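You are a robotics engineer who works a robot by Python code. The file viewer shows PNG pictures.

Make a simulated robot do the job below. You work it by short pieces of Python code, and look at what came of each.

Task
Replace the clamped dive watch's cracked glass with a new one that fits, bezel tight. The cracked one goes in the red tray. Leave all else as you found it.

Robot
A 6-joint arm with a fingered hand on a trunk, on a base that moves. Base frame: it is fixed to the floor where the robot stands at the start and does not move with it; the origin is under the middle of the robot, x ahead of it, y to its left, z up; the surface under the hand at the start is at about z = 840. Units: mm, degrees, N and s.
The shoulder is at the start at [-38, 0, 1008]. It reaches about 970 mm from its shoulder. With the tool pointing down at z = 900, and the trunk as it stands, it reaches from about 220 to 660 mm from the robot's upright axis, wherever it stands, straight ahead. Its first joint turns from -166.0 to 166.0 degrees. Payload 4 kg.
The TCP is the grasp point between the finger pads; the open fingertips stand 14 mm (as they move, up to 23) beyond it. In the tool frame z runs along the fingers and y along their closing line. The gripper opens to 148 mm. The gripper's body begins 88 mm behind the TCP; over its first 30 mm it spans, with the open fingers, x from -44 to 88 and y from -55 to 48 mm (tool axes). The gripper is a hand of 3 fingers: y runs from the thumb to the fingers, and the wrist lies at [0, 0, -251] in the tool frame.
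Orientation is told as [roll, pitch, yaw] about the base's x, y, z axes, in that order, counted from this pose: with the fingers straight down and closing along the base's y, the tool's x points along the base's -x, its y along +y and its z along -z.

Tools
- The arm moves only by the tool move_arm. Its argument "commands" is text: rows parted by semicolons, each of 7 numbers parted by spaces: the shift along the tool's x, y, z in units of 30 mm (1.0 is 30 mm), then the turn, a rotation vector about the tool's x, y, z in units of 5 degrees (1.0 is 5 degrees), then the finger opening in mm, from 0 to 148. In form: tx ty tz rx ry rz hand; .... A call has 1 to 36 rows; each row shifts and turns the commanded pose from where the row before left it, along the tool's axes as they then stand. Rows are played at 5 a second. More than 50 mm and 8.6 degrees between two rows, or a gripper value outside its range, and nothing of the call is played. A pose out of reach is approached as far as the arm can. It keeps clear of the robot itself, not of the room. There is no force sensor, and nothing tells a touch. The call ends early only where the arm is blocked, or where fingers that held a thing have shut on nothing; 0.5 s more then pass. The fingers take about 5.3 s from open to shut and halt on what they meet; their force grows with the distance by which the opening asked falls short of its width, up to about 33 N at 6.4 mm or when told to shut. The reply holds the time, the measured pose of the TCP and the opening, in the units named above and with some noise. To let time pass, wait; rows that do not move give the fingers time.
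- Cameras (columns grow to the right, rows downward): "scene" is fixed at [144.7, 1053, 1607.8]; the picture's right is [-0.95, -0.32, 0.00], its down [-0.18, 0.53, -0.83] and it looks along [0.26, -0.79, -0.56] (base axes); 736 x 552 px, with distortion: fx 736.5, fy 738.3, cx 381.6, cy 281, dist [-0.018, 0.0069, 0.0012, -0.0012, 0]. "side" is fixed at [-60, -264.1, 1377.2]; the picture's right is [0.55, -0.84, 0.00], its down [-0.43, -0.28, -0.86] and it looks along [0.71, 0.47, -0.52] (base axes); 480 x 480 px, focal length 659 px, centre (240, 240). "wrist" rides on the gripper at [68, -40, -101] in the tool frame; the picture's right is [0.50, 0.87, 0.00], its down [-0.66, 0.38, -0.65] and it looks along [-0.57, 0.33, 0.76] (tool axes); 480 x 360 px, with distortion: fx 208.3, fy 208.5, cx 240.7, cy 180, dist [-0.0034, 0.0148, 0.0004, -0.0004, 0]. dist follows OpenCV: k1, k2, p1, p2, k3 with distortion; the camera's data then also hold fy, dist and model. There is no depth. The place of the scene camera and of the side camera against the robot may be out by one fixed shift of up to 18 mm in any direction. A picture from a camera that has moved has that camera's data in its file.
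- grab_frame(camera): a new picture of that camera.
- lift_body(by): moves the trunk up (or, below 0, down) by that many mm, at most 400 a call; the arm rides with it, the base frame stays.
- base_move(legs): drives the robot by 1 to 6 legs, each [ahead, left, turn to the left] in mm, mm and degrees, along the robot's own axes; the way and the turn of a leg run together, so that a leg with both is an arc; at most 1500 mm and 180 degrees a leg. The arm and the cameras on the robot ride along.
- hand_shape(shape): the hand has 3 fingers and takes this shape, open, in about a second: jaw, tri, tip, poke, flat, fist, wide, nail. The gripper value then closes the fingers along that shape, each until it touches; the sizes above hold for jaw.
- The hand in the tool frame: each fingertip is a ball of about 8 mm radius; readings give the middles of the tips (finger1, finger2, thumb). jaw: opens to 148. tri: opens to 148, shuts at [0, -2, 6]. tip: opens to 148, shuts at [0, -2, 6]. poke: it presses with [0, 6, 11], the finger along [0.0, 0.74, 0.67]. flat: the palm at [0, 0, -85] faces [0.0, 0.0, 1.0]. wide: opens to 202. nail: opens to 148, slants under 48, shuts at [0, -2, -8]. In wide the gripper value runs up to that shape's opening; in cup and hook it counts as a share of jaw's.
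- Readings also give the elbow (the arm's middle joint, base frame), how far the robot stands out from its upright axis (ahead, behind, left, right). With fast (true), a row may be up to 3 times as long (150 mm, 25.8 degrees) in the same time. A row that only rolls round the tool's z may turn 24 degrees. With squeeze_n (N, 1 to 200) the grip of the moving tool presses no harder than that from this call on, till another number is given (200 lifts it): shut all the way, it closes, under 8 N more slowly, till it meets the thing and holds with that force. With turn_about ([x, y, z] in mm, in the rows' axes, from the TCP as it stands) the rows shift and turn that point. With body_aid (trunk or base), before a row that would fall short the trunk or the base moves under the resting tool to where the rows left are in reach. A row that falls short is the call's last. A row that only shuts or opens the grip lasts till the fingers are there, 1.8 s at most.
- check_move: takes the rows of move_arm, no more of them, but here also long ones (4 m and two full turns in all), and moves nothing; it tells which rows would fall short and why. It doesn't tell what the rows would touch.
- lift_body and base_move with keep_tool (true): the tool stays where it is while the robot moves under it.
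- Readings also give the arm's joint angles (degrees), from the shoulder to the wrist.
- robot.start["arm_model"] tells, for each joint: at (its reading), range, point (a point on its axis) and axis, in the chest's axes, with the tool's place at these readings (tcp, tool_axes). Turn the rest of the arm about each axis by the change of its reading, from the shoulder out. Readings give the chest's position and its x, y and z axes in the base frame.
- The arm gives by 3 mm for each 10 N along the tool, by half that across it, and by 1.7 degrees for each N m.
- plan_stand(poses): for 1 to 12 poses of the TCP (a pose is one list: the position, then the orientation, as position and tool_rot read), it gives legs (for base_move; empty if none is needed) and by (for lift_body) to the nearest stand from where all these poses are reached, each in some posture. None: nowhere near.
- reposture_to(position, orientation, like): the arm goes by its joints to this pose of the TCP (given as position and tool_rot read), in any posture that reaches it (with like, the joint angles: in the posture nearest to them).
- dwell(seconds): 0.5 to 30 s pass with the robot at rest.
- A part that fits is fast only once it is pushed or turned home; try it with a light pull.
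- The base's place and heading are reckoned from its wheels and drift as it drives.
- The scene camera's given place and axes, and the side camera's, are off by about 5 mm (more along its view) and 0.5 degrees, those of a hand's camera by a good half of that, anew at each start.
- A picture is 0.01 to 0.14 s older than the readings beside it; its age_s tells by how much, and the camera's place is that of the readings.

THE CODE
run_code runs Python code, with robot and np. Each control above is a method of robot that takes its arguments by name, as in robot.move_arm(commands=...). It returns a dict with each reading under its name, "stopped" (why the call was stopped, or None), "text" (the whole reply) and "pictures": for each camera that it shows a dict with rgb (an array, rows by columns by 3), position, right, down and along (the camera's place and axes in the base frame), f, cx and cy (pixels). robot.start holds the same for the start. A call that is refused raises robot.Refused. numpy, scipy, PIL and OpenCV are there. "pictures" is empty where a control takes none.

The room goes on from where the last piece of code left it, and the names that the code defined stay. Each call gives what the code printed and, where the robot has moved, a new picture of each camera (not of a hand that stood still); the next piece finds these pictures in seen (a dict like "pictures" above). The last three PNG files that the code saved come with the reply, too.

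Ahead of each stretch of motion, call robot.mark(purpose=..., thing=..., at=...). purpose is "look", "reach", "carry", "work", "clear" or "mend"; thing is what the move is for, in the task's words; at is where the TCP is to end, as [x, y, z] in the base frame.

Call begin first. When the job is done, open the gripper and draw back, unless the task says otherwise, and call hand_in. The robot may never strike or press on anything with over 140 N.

Request:
begin()

```text
The code runs in /workdir/runs/start0.
clock: 0.0
position: [446.6, -84.6, 1067.1]
tool_rot: [0.0, 0.0, 0.1]
grip_width: 147.9
shape: jaw
fingertips: [[71.4, 40.6, 6.4], [-71.3, 41.5, 6.1], [0.4, -82.0, 5.2]]
joint angles: [11.5, 6.0, 0.0, 85.6, 2.3, 77.6, -101.8]
elbow: [106.8, -15.4, 1357.0]
trunk travel left (down, up): [-157.0, 159.0]
robot x, y, heading: [3.7, -3.2, -0.1]
stands out: [528.0, 315.0, 343.0, 260.0]
chest position: [-66.9, -0.5, 1014.6]
chest axes: [[0.9811, 0.0, -0.1934], [0.0, 1.0, 0.0], [0.1934, 0.0, 0.9811]]
at 0 s; pictures: scene, wrist, side
```

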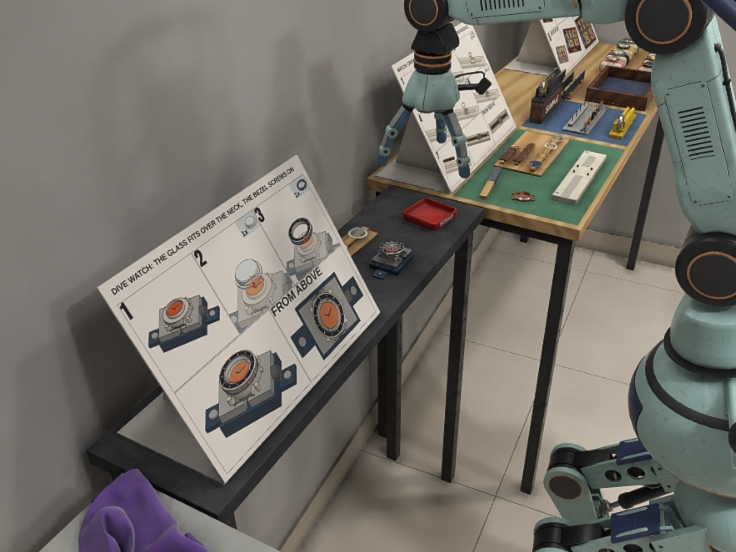

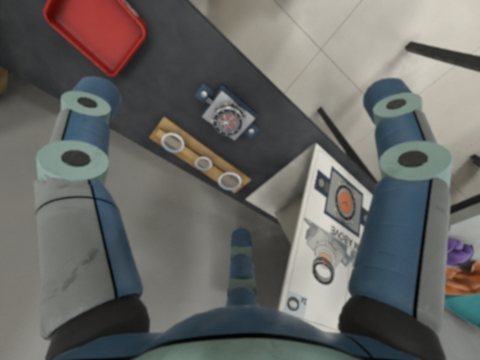

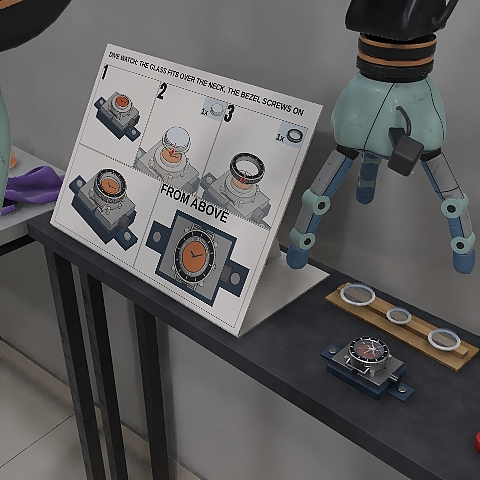

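```python
from PIL import Image
import cv2, json
S=robot.start
print({k:v for k,v in S.items() if k not in('pictures',)})
for k,p in S['pictures'].items():
    print(k,{a:b for a,b in p.items() if a!='rgb'})
def crop(p,box,s,name):
    im=Image.fromarray(p['rgb'] if isinstance(p,dict) else p).crop(box)
    im=im.resize((im.width*s,im.height*s),Image.LANCZOS); im.save(name)
P=S['pictures']
crop(P['side'],(310,265,480,415),6,'a.png')
crop(P['scene'],(90,150,390,490),3,'b.png')
crop(P['wrist'],(135,70,275,205),7,'c.png')
```

```text
{'stopped': None, 'text': 'clock: 0.0\nposition: [446.6, -84.6, 1067.1]\ntool_rot: [0.0, 0.0, 0.1]\ngrip_width: 147.9\nshape: jaw\nfingertips: [[71.4, 40.6, 6.4], [-71.3, 41.5, 6.1], [0.4, -82.0, 5.2]]\njoint angles: [11.5, 6.0, 0.0, 85.6, 2.3, 77.6, -101.8]\nelbow: [106.8, -15.4, 1357.0]\ntrunk travel left (down, up): [-157.0, 159.0]\nrobot x, y, heading: [3.7, -3.2, -0.1]\nstands out: [528.0, 315.0, 343.0, 260.0]\nchest position: [-66.9, -0.5, 1014.6]\nchest axes: [[0.9811, 0.0, -0.1934], [0.0, 1.0, 0.0], [0.1934, 0.0, 0.9811]]', 'clock': 0.0, 'position': [446.6, -84.6, 1067.1], 'tool_rot': [0.0, 0.0, 0.1], 'grip_width': 147.9, 'shape': 'jaw', 'fingertips': [[71.4, 40.6, 6.4], [-71.3, 41.5, 6.1], [0.4, -82.0, 5.2]], 'joint angles': [11.5, 6.0, 0.0, 85.6, 2.3, 77.6, -101.8], 'elbow': [106.8, -15.4, 1357.0], 'trunk travel left (down, up)': [-157.0, 159.0], 'robot x, y, heading': [3.7, -3.2, -0.1], 'stands out': [528.0, 315.0, 343.0, 260.0], 'chest position': [-66.9, -0.5, 1014.6], 'chest axes': [[0.9811, 0.0, -0.1934], [0.0, 1.0, 0.0], [0.1934, 0.0, 0.9811]], 'arm_model': {'at': [11.48, 5.96, 0.0, 85.56, 2.26, 77.55, -101.75], 'range': [[-164.0, 164.0], [-84.0, 118.0], [0.0, 0.0], [2.0, 147.0], [-164.0, 164.0], [-115.0, 115.0], [-172.0, 172.0]],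 'point': [[30.0, 0.0, -167.5], [30.0, 0.0, 0.0], [41.4, -2.3, 111.7], [105.2, -15.3, 368.4], [214.5, -37.5, 403.5], [444.7, -84.2, 397.3], [458.3, -84.2, 328.6]], 'axis': [[0.0, 0.0, -1.0], [0.199, 0.98, 0.0], [0.0, 0.0, 0.0], [0.199, 0.98, 0.0], [0.9797, -0.1989, -0.0265], [0.1998, 0.979, 0.0394], [0.1935, 0.0, -0.9811]], 'slides': [False, False, False, False, False, False, False], 'tcp': [493.2, -84.2, 151.3], 'tool_axes': [[-0.9811, 0.0, -0.1935], [0.0, 1.0, 0.0], [0.1935, 0.0, -0.9811]]}}
scene {'position': array([ 144.7, 1053. , 1607.8]), 'right': array([-0.9479, -0.3187,  0.    ]), 'down': array([-0.1786,  0.5312, -0.8282]), 'along': array([ 0.264 , -0.785 , -0.5604]), 'f': 736.5, 'cx': 381.6, 'cy': 281.0, 'fy': 738.3, 'dist': array([-0.018 ,  0.0069,  0.0012, -0.0012,  0.    ]), 'model': 'radial', 'age_s': 0.113}
wrist {'position': array([ 376.9, -125.4, 1167.9]), 'right': array([-4.997e-01,  8.662e-01, -1.000e-04]), 'down': array([0.6547, 0.3777, 0.6548]), 'along': array([ 0.5672,  0.3271, -0.7558]), 'f': 208.3, 'cx': 240.7, 'cy': 180.0, 'fy': 208.5, 'dist': array([-0.0034,  0.0148,  0.0004, -0.0004,  0.    ]), 'model': 'radial', 'age_s': 0.108}
side {'position': array([ -60. , -264.1, 1377.2]), 'right': array([ 0.5491, -0.8357,  0.    ]), 'down': array([-0.4331, -0.2846, -0.8552]), 'along': array([ 0.7147,  0.4697, -0.5182]), 'f': 659.4, 'cx': 240.0, 'cy': 240.0, 'age_s': 0.108}
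at 0 s; pictures: a.png, b.png, c.png
```

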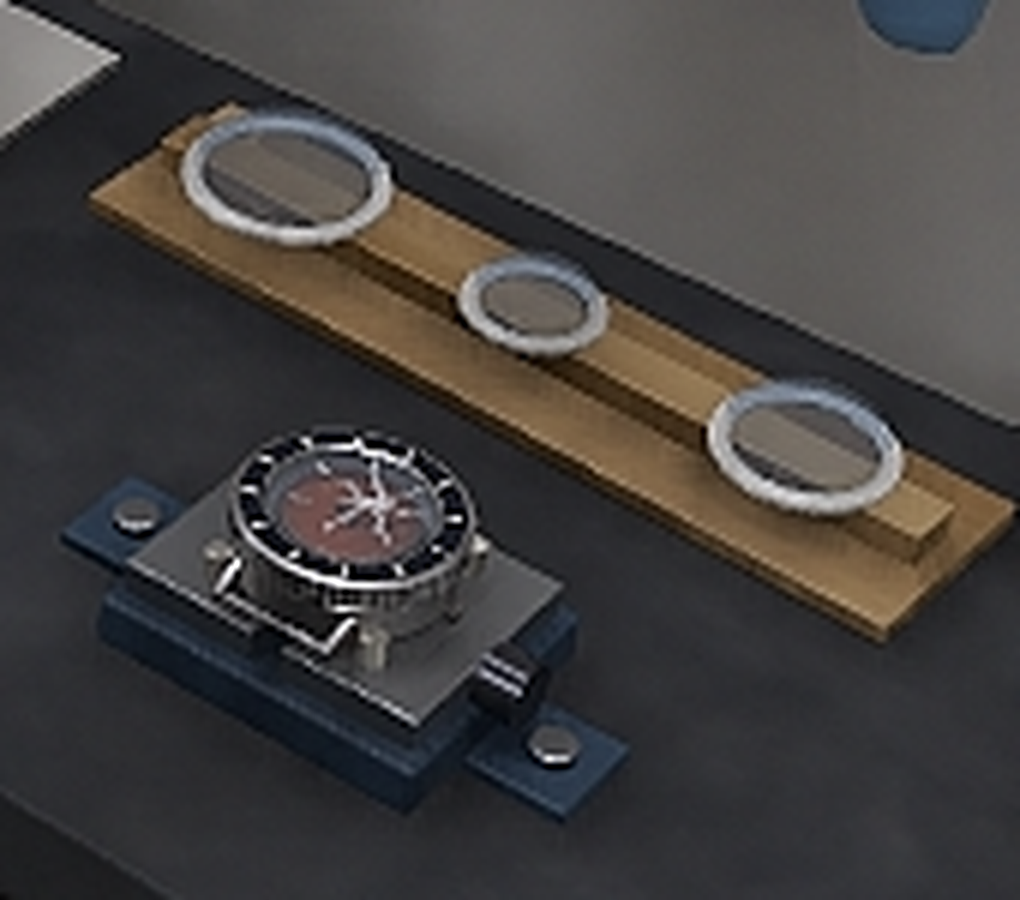

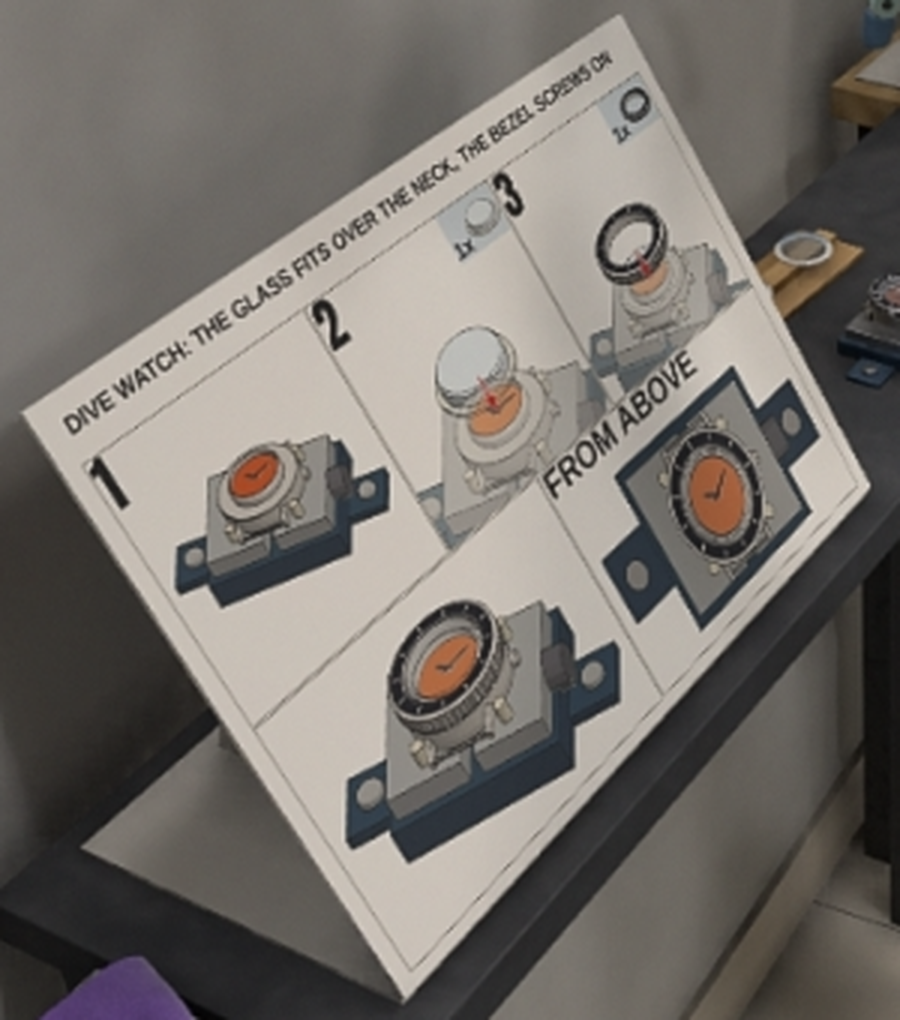

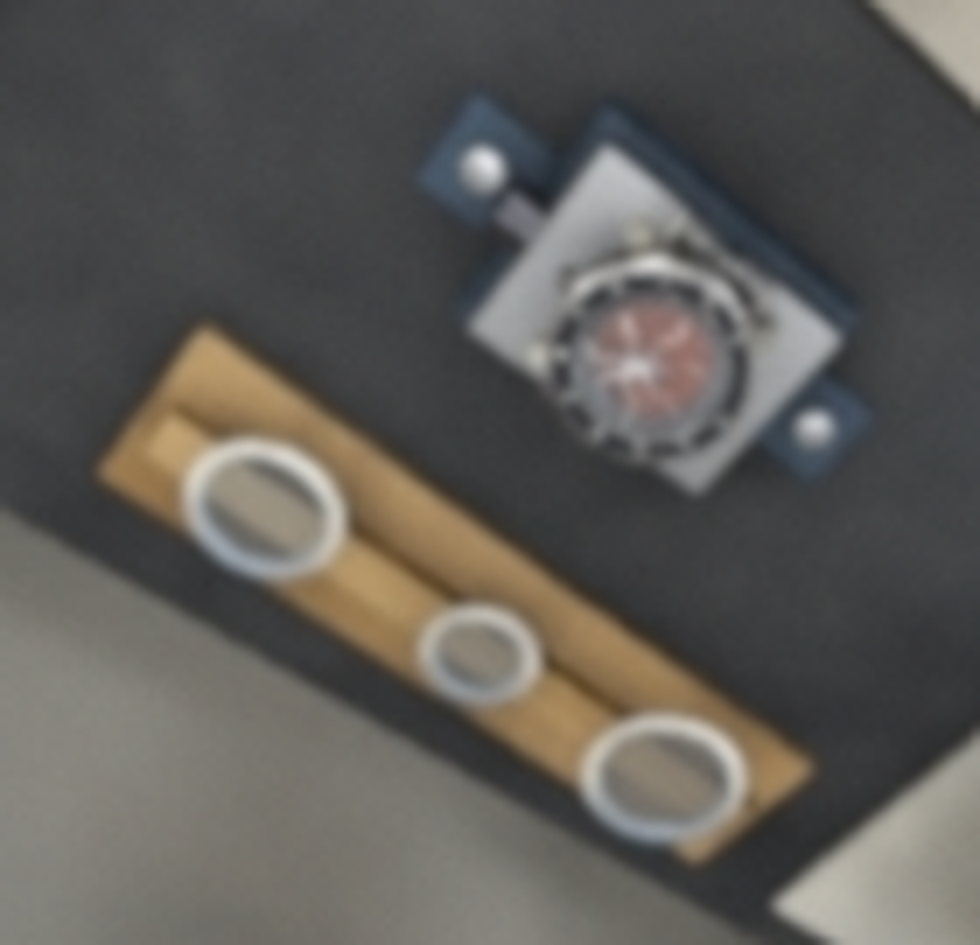

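```python
def avg(cam,n=8):
    fr=[robot.grab_frame(camera=cam) for i in range(n)]
    ps=[f['pictures'][cam] for f in fr]
    p=dict(ps[-1]); p['rgbf']=np.mean([q['rgb'].astype(float) for q in ps],0); p['rgb']=p['rgbf'].round().astype(np.uint8)
    for k in('position','right','down','along'): p[k]=np.mean([q[k] for q in ps],0)
    return p
r=robot.grab_frame(camera='wrist'); print({k:v for k,v in r.items() if k!='pictures'})
A0={c:avg(c,10) for c in('side','scene','wrist')}
crop(A0['side'],(40,35,330,345),4,'a.png')
crop(A0['scene'],(330,185,480,295),8,'b.png')
crop(A0['side'],(315,320,425,410),10,'c.png')
print(robot.grab_frame(camera='wrist')['text'])
```

```text
{'stopped': None, 'text': 'taken', 'taken': ''}
taken
at 0 s; pictures: a.png, b.png, c.png
```

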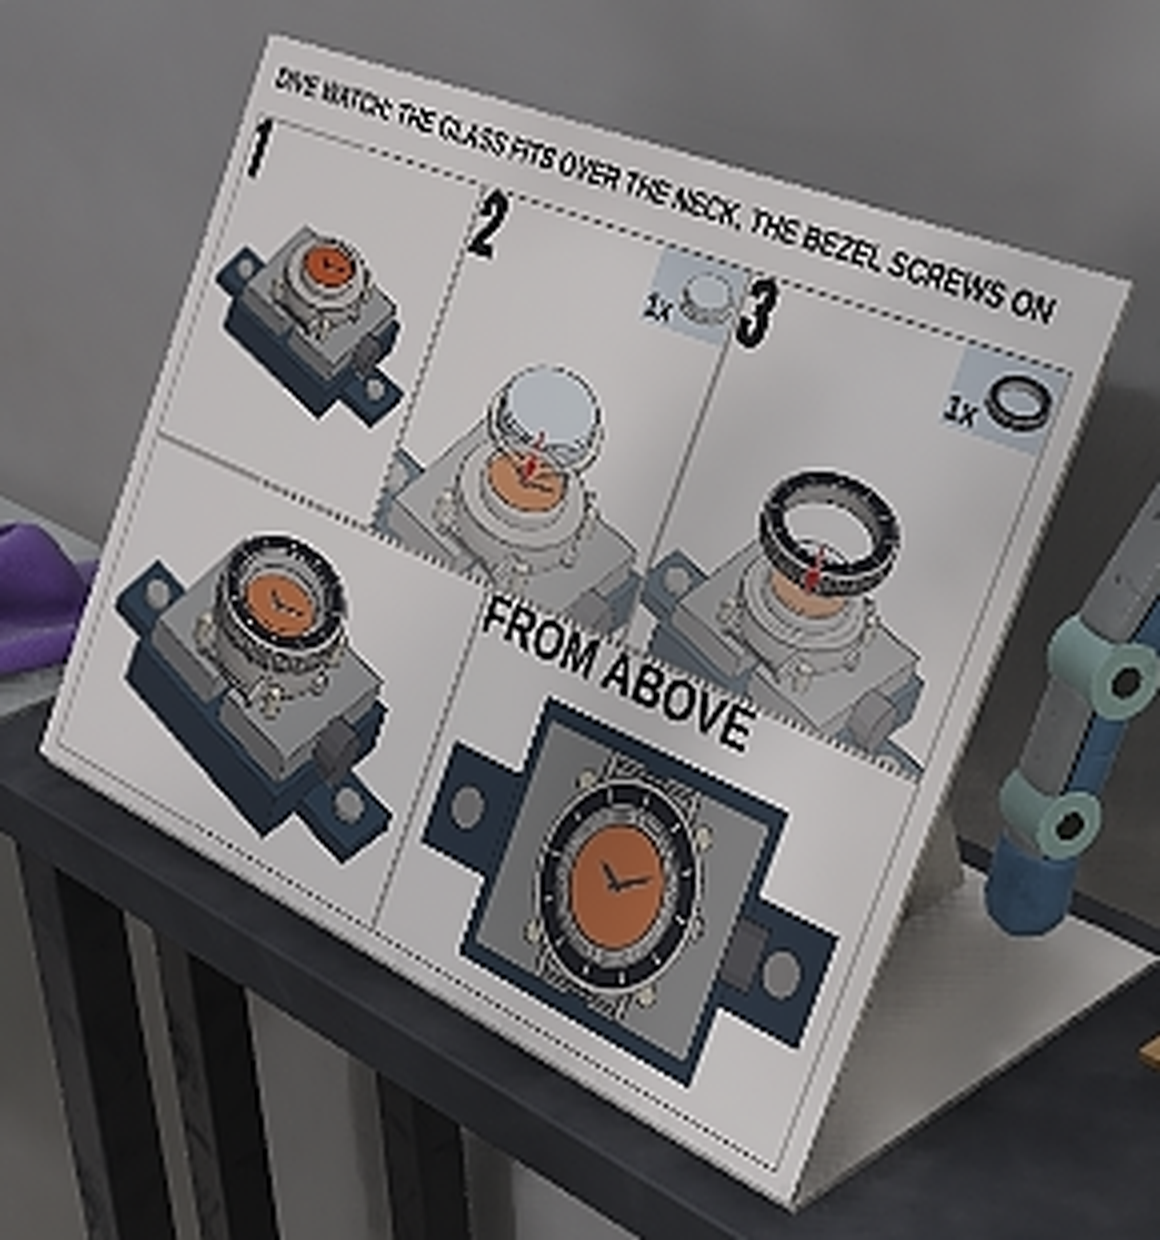

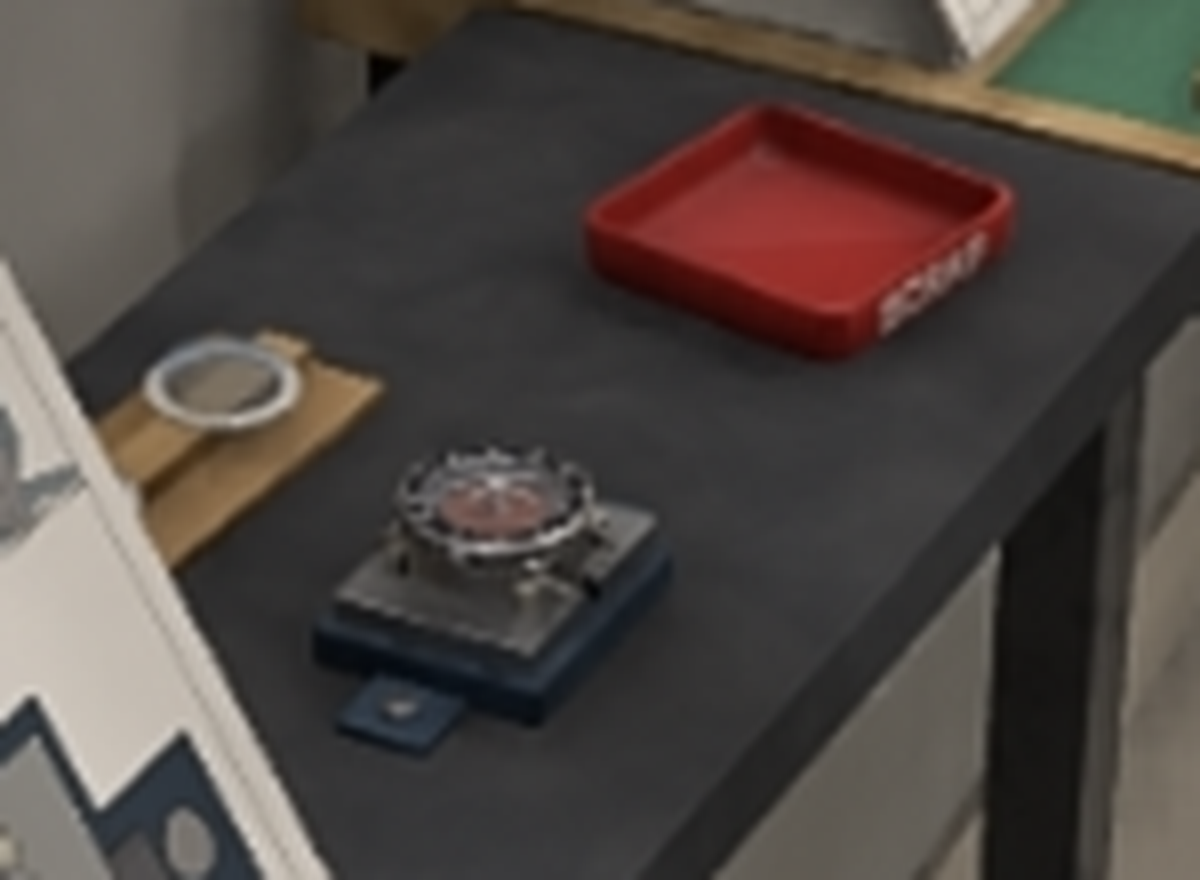

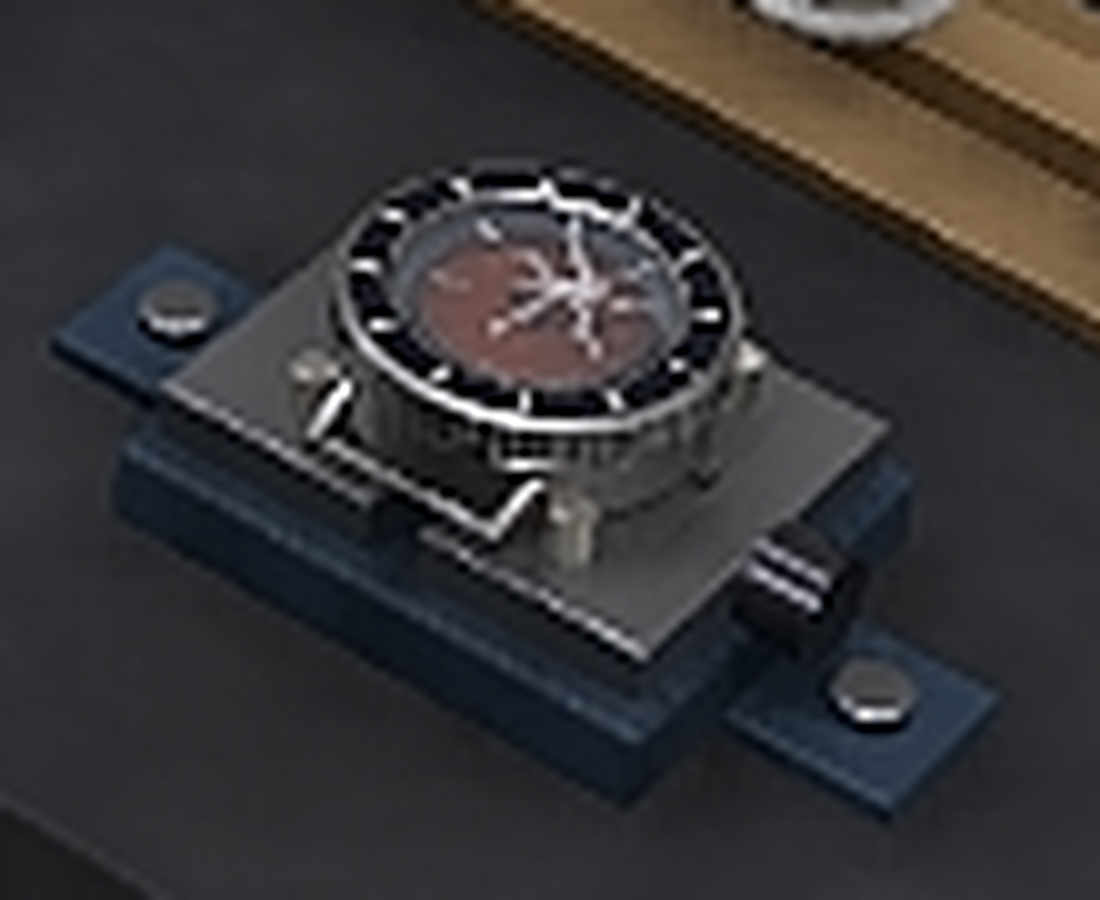

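```python
from scipy.spatial.transform import Rotation as Rot
from scipy.optimize import least_squares
def KD(p):
    K=np.array([[p['f'],0,p['cx']],[0,p.get('fy',p['f']),p['cy']],[0,0,1.]]); return K,np.array(p.get('dist',np.zeros(5)),float)
def RM(p):
    M=np.array([p['right'],p['down'],p['along']],float); u,s,v=np.linalg.svd(M); return u@v
def ray(p,uv):
    K,D=KD(p); x=cv2.undistortPoints(np.array([[uv]],float),K,D)[0,0]
    d=RM(p).T@np.array([x[0],x[1],1]); return np.array(p['position'],float),d/np.linalg.norm(d)
def proj(p,X):
    X=np.atleast_2d(X).astype(float); K,D=KD(p); Y=(X-p['position'])@RM(p).T
    return cv2.projectPoints(Y,np.zeros(3),np.zeros(3),K,D)[0][:,0]
def onz(p,uv,z):
    o,d=ray(p,uv); return o+d*(z-o[2])/d[2]
def tri(obs):
    Am=np.zeros((3,3));b=np.zeros(3);rs=[ray(p,uv) for p,uv in obs]
    for o,d in rs:
        M=np.eye(3)-np.outer(d,d);Am+=M;b+=M@o
    X=np.linalg.solve(Am,b); return X,[round(np.linalg.norm(np.cross(X-o,d)),1) for o,d in rs]
sd=lambda x,y:(315+x/10,320+y/10); sd6=lambda x,y:(310+x/6,265+y/6); wr=lambda x,y:(135+x/7,70+y/7); sc=lambda x,y:(330+x/8,185+y/8)
F={'boltP':dict(side=sd(178,301),wrist=wr(813,427),scene=sc(400,703)),
'boltM':dict(side=sd(873,686),wrist=wr(483,168)),
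'bezel':dict(side=sd(540,292),wrist=wr(648,366),scene=sc(496,497)),
'pNP':dict(side=sd(163,385),wrist=wr(845,340),scene=sc(532,652)),
'pNM':dict(side=sd(645,655),wrist=wr(610,143),scene=sc(657,515)),
'pFM':dict(side=sd(890,428),wrist=wr(467,327)),
'pFP':dict(wrist=wr(697,494),scene=sc(335,596)),
'g1':dict(side=sd6(288,178),wrist=wr(664,778)),
'g2':dict(side=sd6(533,304),wrist=wr(479,655)),
'g3':dict(side=sd6(806,447),wrist=wr(265,508),scene=sc(223,383)),
'rNM':dict(side=sd6(885,630),wrist=wr(205,324),scene=sc(385,383)),
'rNP':dict(side=sd6(90,194),wrist=wr(815,768)),
'rFM':dict(side=sd6(1018,507),wrist=wr(97,470)),
'signF':dict(side=sd6(121,58),wrist=wr(770,906)),
}
np.set_printoptions(precision=2,suppress=True,linewidth=150)
for k,o in F.items(): print(k,*tri([(A0[c],uv) for c,uv in o.items()]))
crop(A0['wrist'],(0,0,480,360),3,'a.png')
```

```text
boltP [510.2  -25.83 854.5 ] [np.float64(2.8), np.float64(2.5), np.float64(0.7)]
boltM [ 494.05 -118.38  854.23] [np.float64(1.4), np.float64(1.4)]
bezel [502.24 -72.66 884.56] [np.float64(2.6), np.float64(2.1), np.float64(0.8)]
pNP [482.23 -36.11 868.02] [np.float64(2.3), np.float64(2.0), np.float64(0.6)]
pNM [470.64 -99.62 869.66] [np.float64(2.2), np.float64(1.3), np.float64(1.1)]
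pFM [ 522.28 -108.    866.02] [np.float64(1.6), np.float64(1.6)]
pFP [533.63 -46.68 867.12] [np.float64(0.1), np.float64(0.1)]
g1 [619.15  -7.49 862.31] [np.float64(2.4), np.float64(2.4)]
g2 [602.36 -70.34 865.89] [np.float64(2.0), np.float64(2.0)]
g3 [ 591.15 -132.28  864.5 ] [np.float64(1.8), np.float64(1.6), np.float64(2.5)]
rNM [ 558.04 -159.76  855.38] [np.float64(1.6), np.float64(1.1), np.float64(2.5)]
rNP [603.93  32.91 850.51] [np.float64(2.4), np.float64(2.4)]
rFM [ 604.3  -171.06  857.06] [np.float64(0.6), np.float64(0.6)]
signF [666.89  55.8  842.59] [np.float64(2.8), np.float64(2.8)]
at 0 s; pictures: a.png
```

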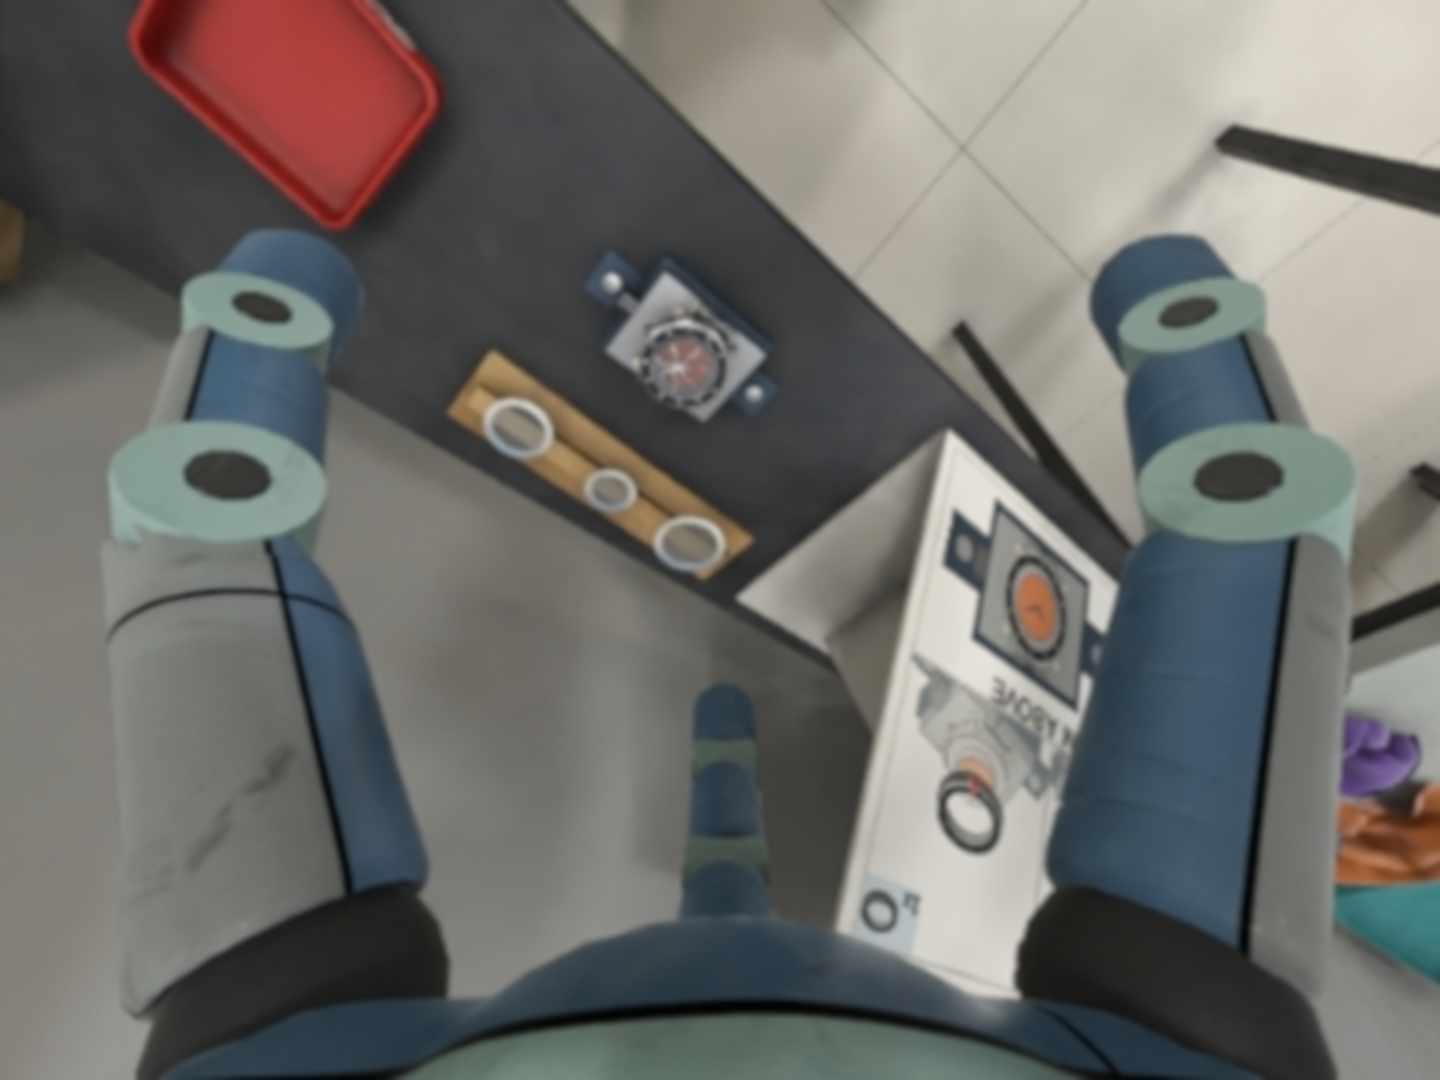

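```python
print('signBF',*tri([(A0['side'],(238.5,337.5)),(A0['wrist'],(316,143.5)),(A0['scene'],(380,313))]))
print('signTop',*tri([(A0['side'],(323,105.5)),(A0['scene'],(297,155))]))
for n,w,s in [('tray FP',(338/3,226/3),(590,215)),('tray NP',(440/3,95/3),(840,318)),('tray FM',(132/3,42/3),(765,103))]:
    print(n,*tri([(A0['wrist'],w),(A0['scene'],sc(*s))]))
print('tray c',onz(A0['scene'],sc(803,208),865))
for uv in [(560/3,0),(1120/3,570/3)]: print('edge',onz(A0['wrist'],uv,845))
for uv in [(330/3,385/3),(830/3,675/3)]: print('back edge',onz(A0['wrist'],uv,845))
def ortho(p,c,z,half=40,s=10,name=None,grid=10):
    n=int(2*half*s); a=(np.arange(n)+.5)/s-half
    # image up=+x, right=-y
    YY,XX=np.meshgrid(c[1]-a,c[0]-a)
    uv=proj(p,np.c_[XX.ravel(),YY.ravel(),np.full(n*n,z)]).reshape(n,n,2).astype(np.float32)-0.5
    im=cv2.remap(p['rgb'],uv[...,0],uv[...,1],cv2.INTER_CUBIC)
    if grid:
        for g in np.arange(-(half//grid)*grid,half+1,grid):
            for h in np.arange(-(half//grid)*grid,half+1,grid):
                cv2.circle(im,(int((g+half)*s),int((h+half)*s)),2 if (g or h) else 4,(0,255,0),-1)
    if name: Image.fromarray(im).save(name)
    return im
ims=[ortho(A0['side'],onz(A0['side'],F[k]['side'],z),z,30,8) for k,z in[('bezel',884),('g1',864),('g2',864),('g3',864)]]
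Image.fromarray(np.vstack([np.hstack(ims[:2]),np.hstack(ims[2:])])).save('a.png')
R0=np.diag([-1.,1,-1])
def RR(rpy): return Rot.from_euler('xyz',rpy,degrees=True).as_matrix()@R0
CP=np.array(S['position'],float); CY=0.1; CW=148.
def rows_for(way,P0=None,Y0=None):
    # way: list of (pos, yaw, width), tool straight down
    P=CP.copy() if P0 is None else np.array(P0,float); Y=CY if Y0 is None else Y0; out=[]
    for p,y,w in way:
        d=RR([0,0,Y]).T@(np.array(p,float)-P)/30
        out.append('%.5f %.5f %.5f 0 0 %.5f %.2f'%(*d,-(y-Y)/5,w)); P=np.array(p,float);Y=y
    return '; '.join(out)
def seg(p0,y0,w0,p1,y1,w1,n,ease=True):
    t=np.arange(1,n+1)/n
    s=(t*t*(3-2*t)) if ease else t
    return [(np.array(p0,float)+(np.array(p1,float)-np.array(p0,float))*a,y0+(y1-y0)*b,w0+(w1-w0)*b) for a,b in zip(s,t)]
way=seg(CP,CY,148,[502,-72,900],-260,70,34)
print(robot.check_move(commands=rows_for(way))['text'])
```

```text
signBF [473.83  85.96 849.37] [np.float64(2.5), np.float64(2.8), np.float64(1.1)]
signTop [ 619.36   64.   1111.84] [np.float64(2.3), np.float64(2.3)]
tray FP [ 527.43 -232.69  872.01] [np.float64(1.4), np.float64(1.4)]
tray NP [ 455.63 -205.8   870.4 ] [np.float64(1.2), np.float64(1.2)]
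tray FM [ 499.64 -303.03  874.02] [np.float64(2.0), np.float64(2.0)]
tray c [ 480.91 -267.47  865.  ]
edge [ 409.74 -179.32  845.  ]
edge [501.87 274.12 845.  ]
back edge [ 629.5  -234.02  845.  ]
back edge [703.84 167.94 845.  ]
every row is in reach
fingertips at the last pose, as now bent (base frame): [[473.0, -149.0, 894.0], [448.0, -9.0, 894.0], [582.0, -58.0, 894.0]]
at 0 s; pictures: scene, wrist, side, a.png
```

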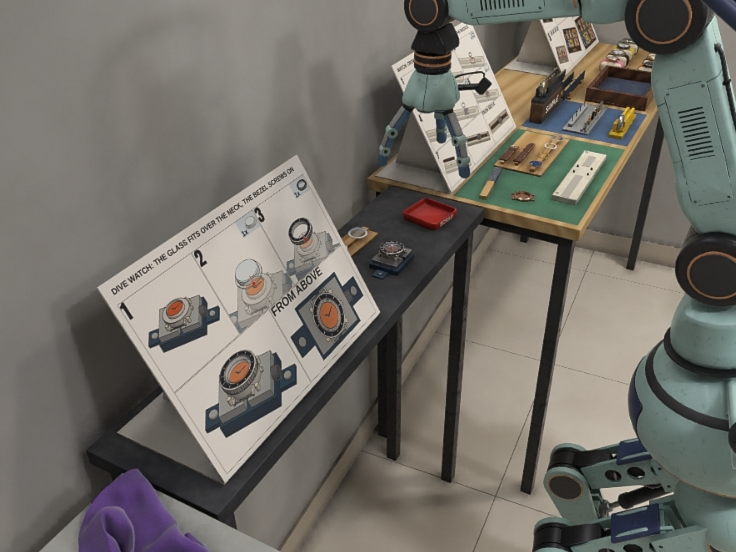

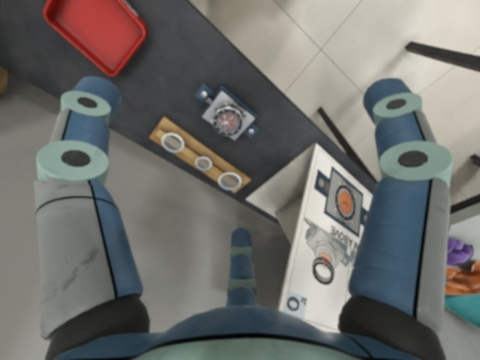

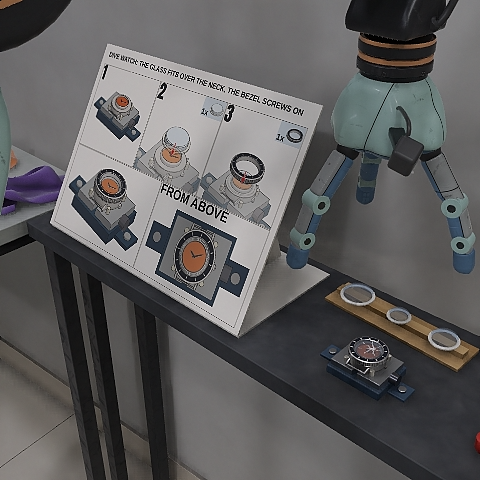

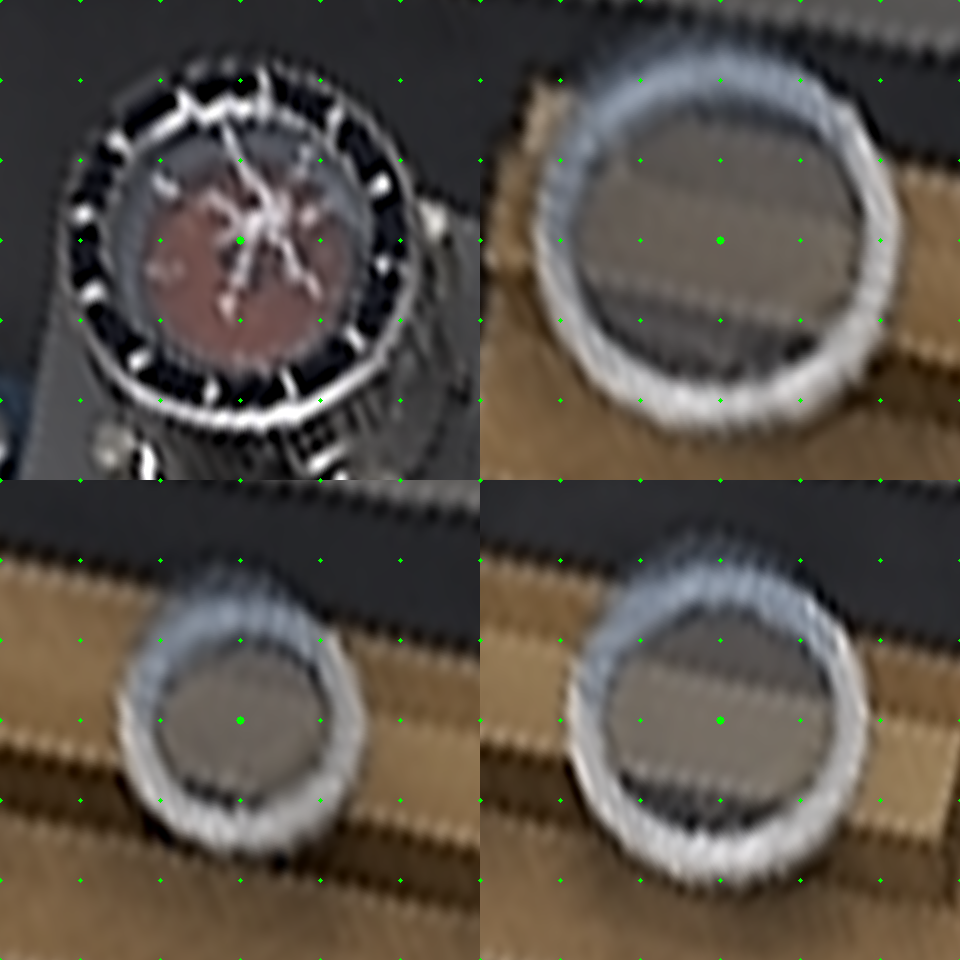

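```python
LOG=[]
def play(way,show=True,**kw):
    global CP,CY,CW
    r=robot.move_arm(commands=rows_for(way),**kw)
    CP=np.array(way[-1][0],float);CY=way[-1][1];CW=way[-1][2]
    LOG.append((CP.copy(),CY,CW,r))
    if show: print('cmd',CP,round(CY,1),round(CW,1),'| t',r['clock'],'pos',r['position'],'rot',r['tool_rot'],'w',r['grip_width'],'tips',r['fingertips'],'j',r['joint angles'],'stopped',r['stopped'])
    if r['stopped']: print(r['text'])
    return r
def go(p,y=None,w=None,n=8,**kw):
    return play(seg(CP,CY,CW,p,CY if y is None else y,CW if w is None else w,n),**kw)
robot.mark(purpose='reach',thing='bezel',at=[502,-73,895])
r1=go([502,-76,985],-115,105,15); print(r1['text'], r1['pictures'].keys())
A1={c:avg(c,6) for c in('side','scene','wrist')}
r2=go([502,-73,935],-250,68,17)
A2={c:avg(c,6) for c in('side','scene','wrist')}
crop(A1['wrist'],(0,0,480,360),3,'a.png');crop(A2['wrist'],(0,0,480,360),3,'b.png')
```

```text
cmd [502. -76. 985.] -115.0 105.0 | t 3.5 pos [501.8, -74.7, 985.3] rot [0.0, -0.1, -115.2] w 101.0 tips [[49.1, 28.7, 5.8], [-49.3, 28.7, 5.9], [-0.3, -58.2, 5.7]] j [8.8, 16.7, 0.0, 82.9, 1.8, 69.4, 15.9] stopped None
clock: 3.5
position: [501.8, -74.7, 985.3]
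tool_rot: [0.0, -0.1, -115.2]
grip_width: 101.0
shape: jaw
fingertips: [[49.1, 28.7, 5.8], [-49.3, 28.7, 5.9], [-0.3, -58.2, 5.7]]
joint angles: [8.8, 16.7, 0.0, 82.9, 1.8, 69.4, 15.9]
elbow: [168.4, -23.5, 1319.5]
joints allow a turn about the tool's z of: [150.0, -180.0]
trunk travel left (down, up): [-157.0, 159.0]
robot x, y, heading: [3.7, -3.2, -0.1]
stands out: [573.0, 315.0, 343.0, 260.0]
chest position: [-66.9, -0.5, 1014.6]
chest axes: [[0.9811, 0.0, -0.1934], [0.0, 1.0, 0.0], [0.1934, 0.0, 0.9811]] dict_keys([])
cmd [502. -73. 935.] -250.0 68.0 | t 7.4 pos [500.8, -72.5, 934.9] rot [0.2, -0.3, 109.7] w 66.2 tips [[35.6, 21.2, 5.4], [-36.2, 21.0, 5.9], [0.0, -41.6, 5.7]] j [8.3, 19.1, 0.0, 87.5, 2.0, 62.6, 151.2] stopped None
at 7 s; pictures: scene, wrist, side, a.png, b.png
```

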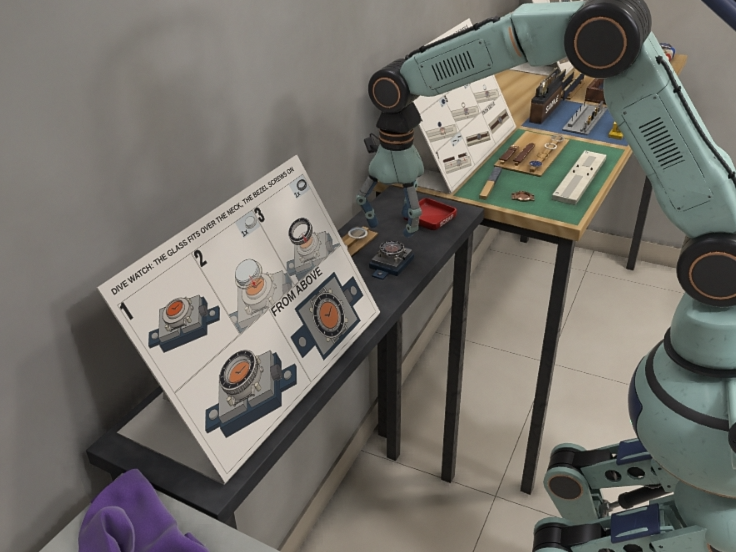

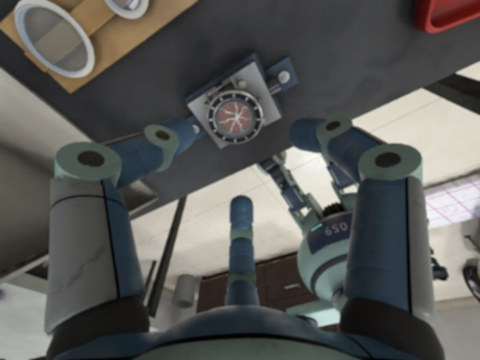

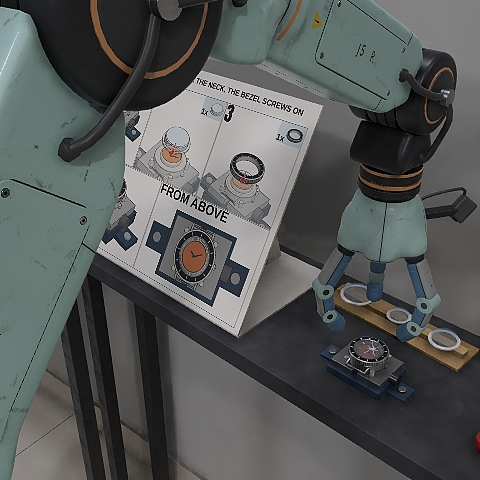

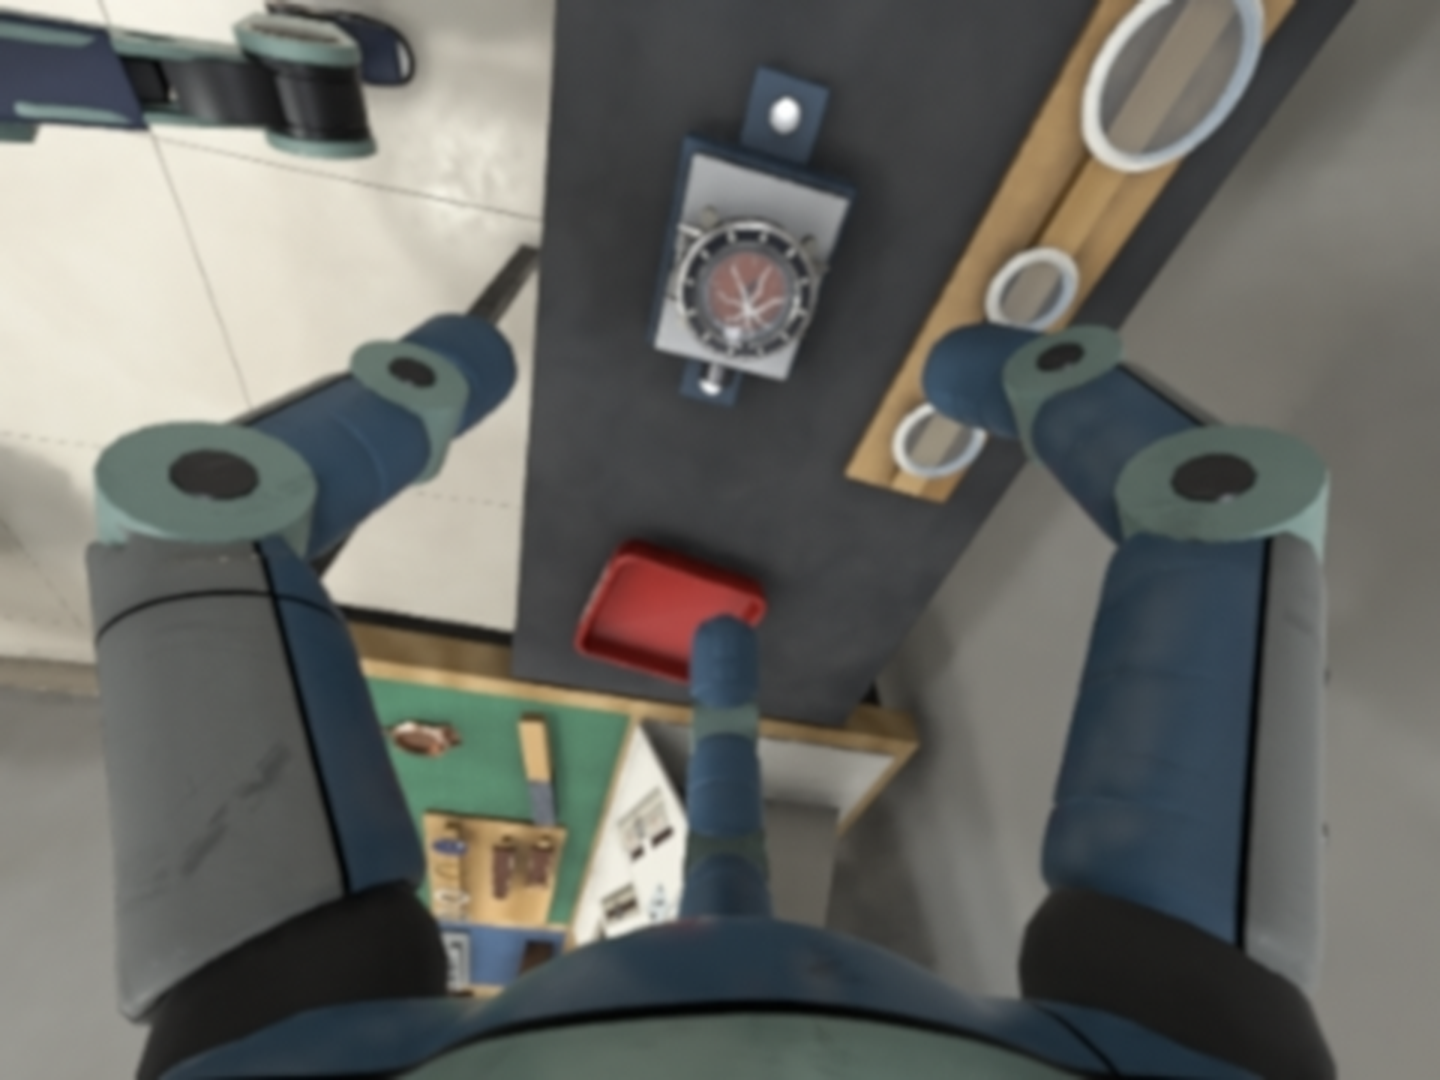

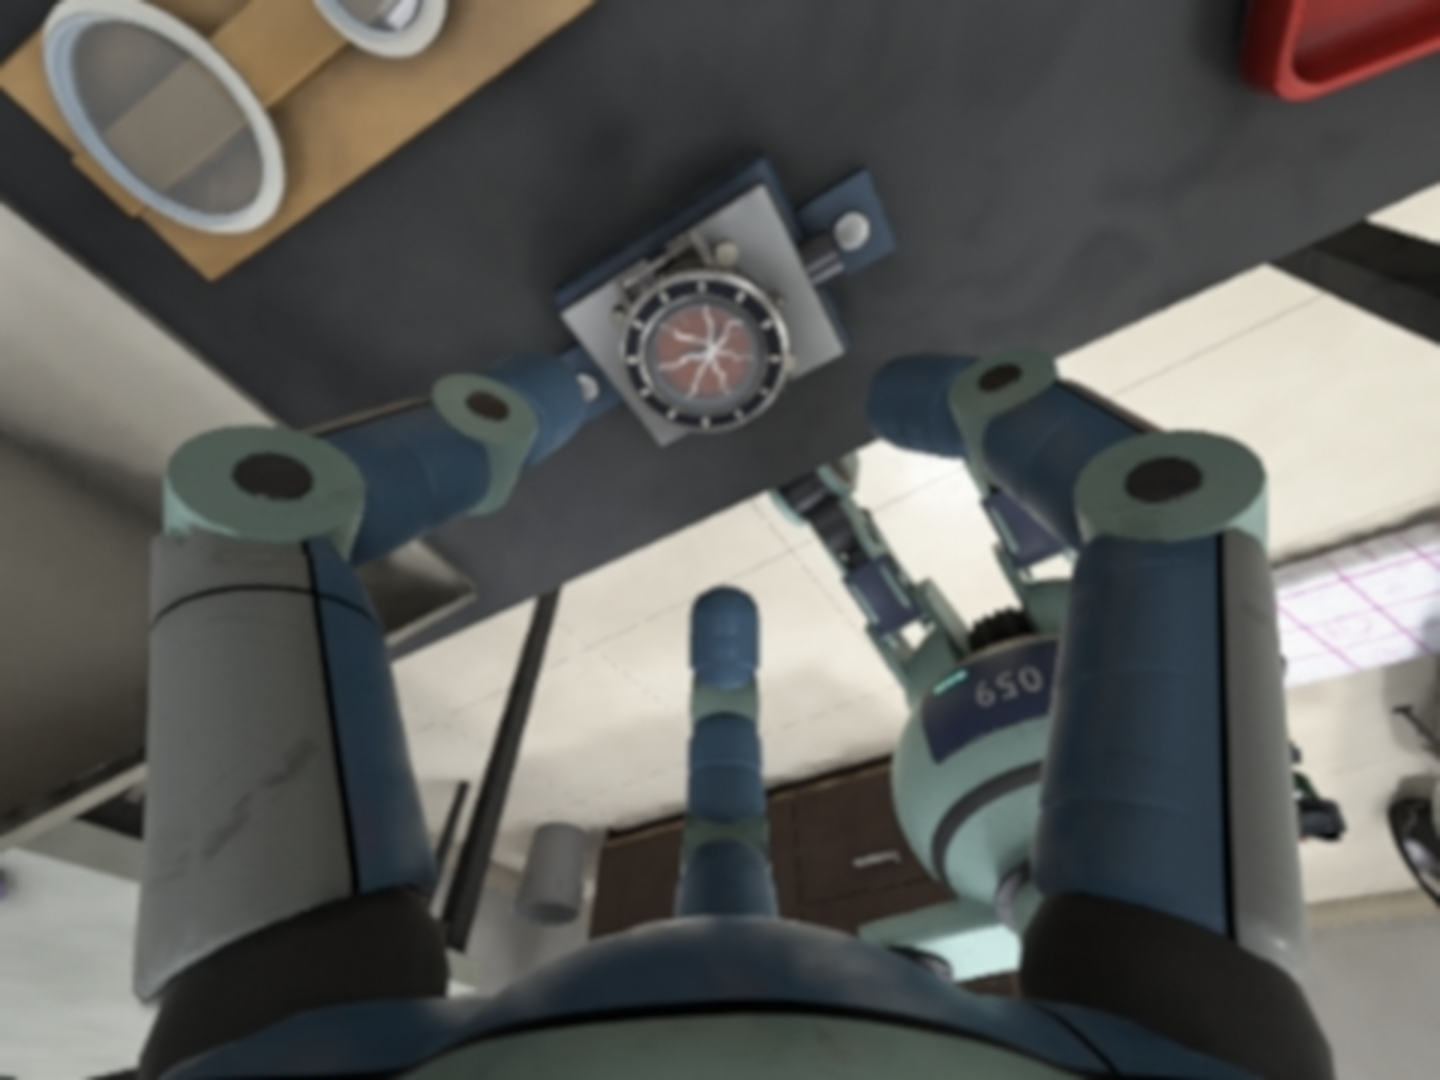

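```python
crop(A1['wrist'],(200,15,300,140),9,'a.png');crop(A2['wrist'],(178,45,305,155),9,'b.png');crop(A2['side'],(300,250,480,410),6,'c.png')
for A,r in((A0,S),(A1,r1),(A2,r2)):
    p=A['wrist']; R=RR(r['tool_rot']); print(p['position'],R.T@(p['position']-r['position']), (RM(p)@R).ravel().round(4).tolist())
print([robot.grab_frame(camera='wrist')['pictures']['wrist']['position'] for i in range(3)])
```

```text
[ 376.9 -125.4 1167.9] [  69.77  -40.68 -100.8 ] [0.4982, 0.8671, 0.0001, -0.6553, 0.3766, -0.6548, -0.5678, 0.3261, 0.7558]
[ 494.2    2.2 1085.7] [  66.17  -39.62 -100.52] [0.5012, 0.8653, -0.0011, -0.6563, 0.3794, -0.6522, -0.5639, 0.3276, 0.7581]
[ 561.9 -123.4 1036.3] [  67.99  -40.01 -101.9 ] [0.5017, 0.865, 0.0014, -0.6547, 0.3808, -0.653, -0.5654, 0.3267, 0.7574]
[array([ 561.9, -123.4, 1036.3]), array([ 561.9, -123.4, 1036.3]), array([ 561.9, -123.4, 1036.3])]
at 7 s; pictures: a.png, b.png, c.png
```

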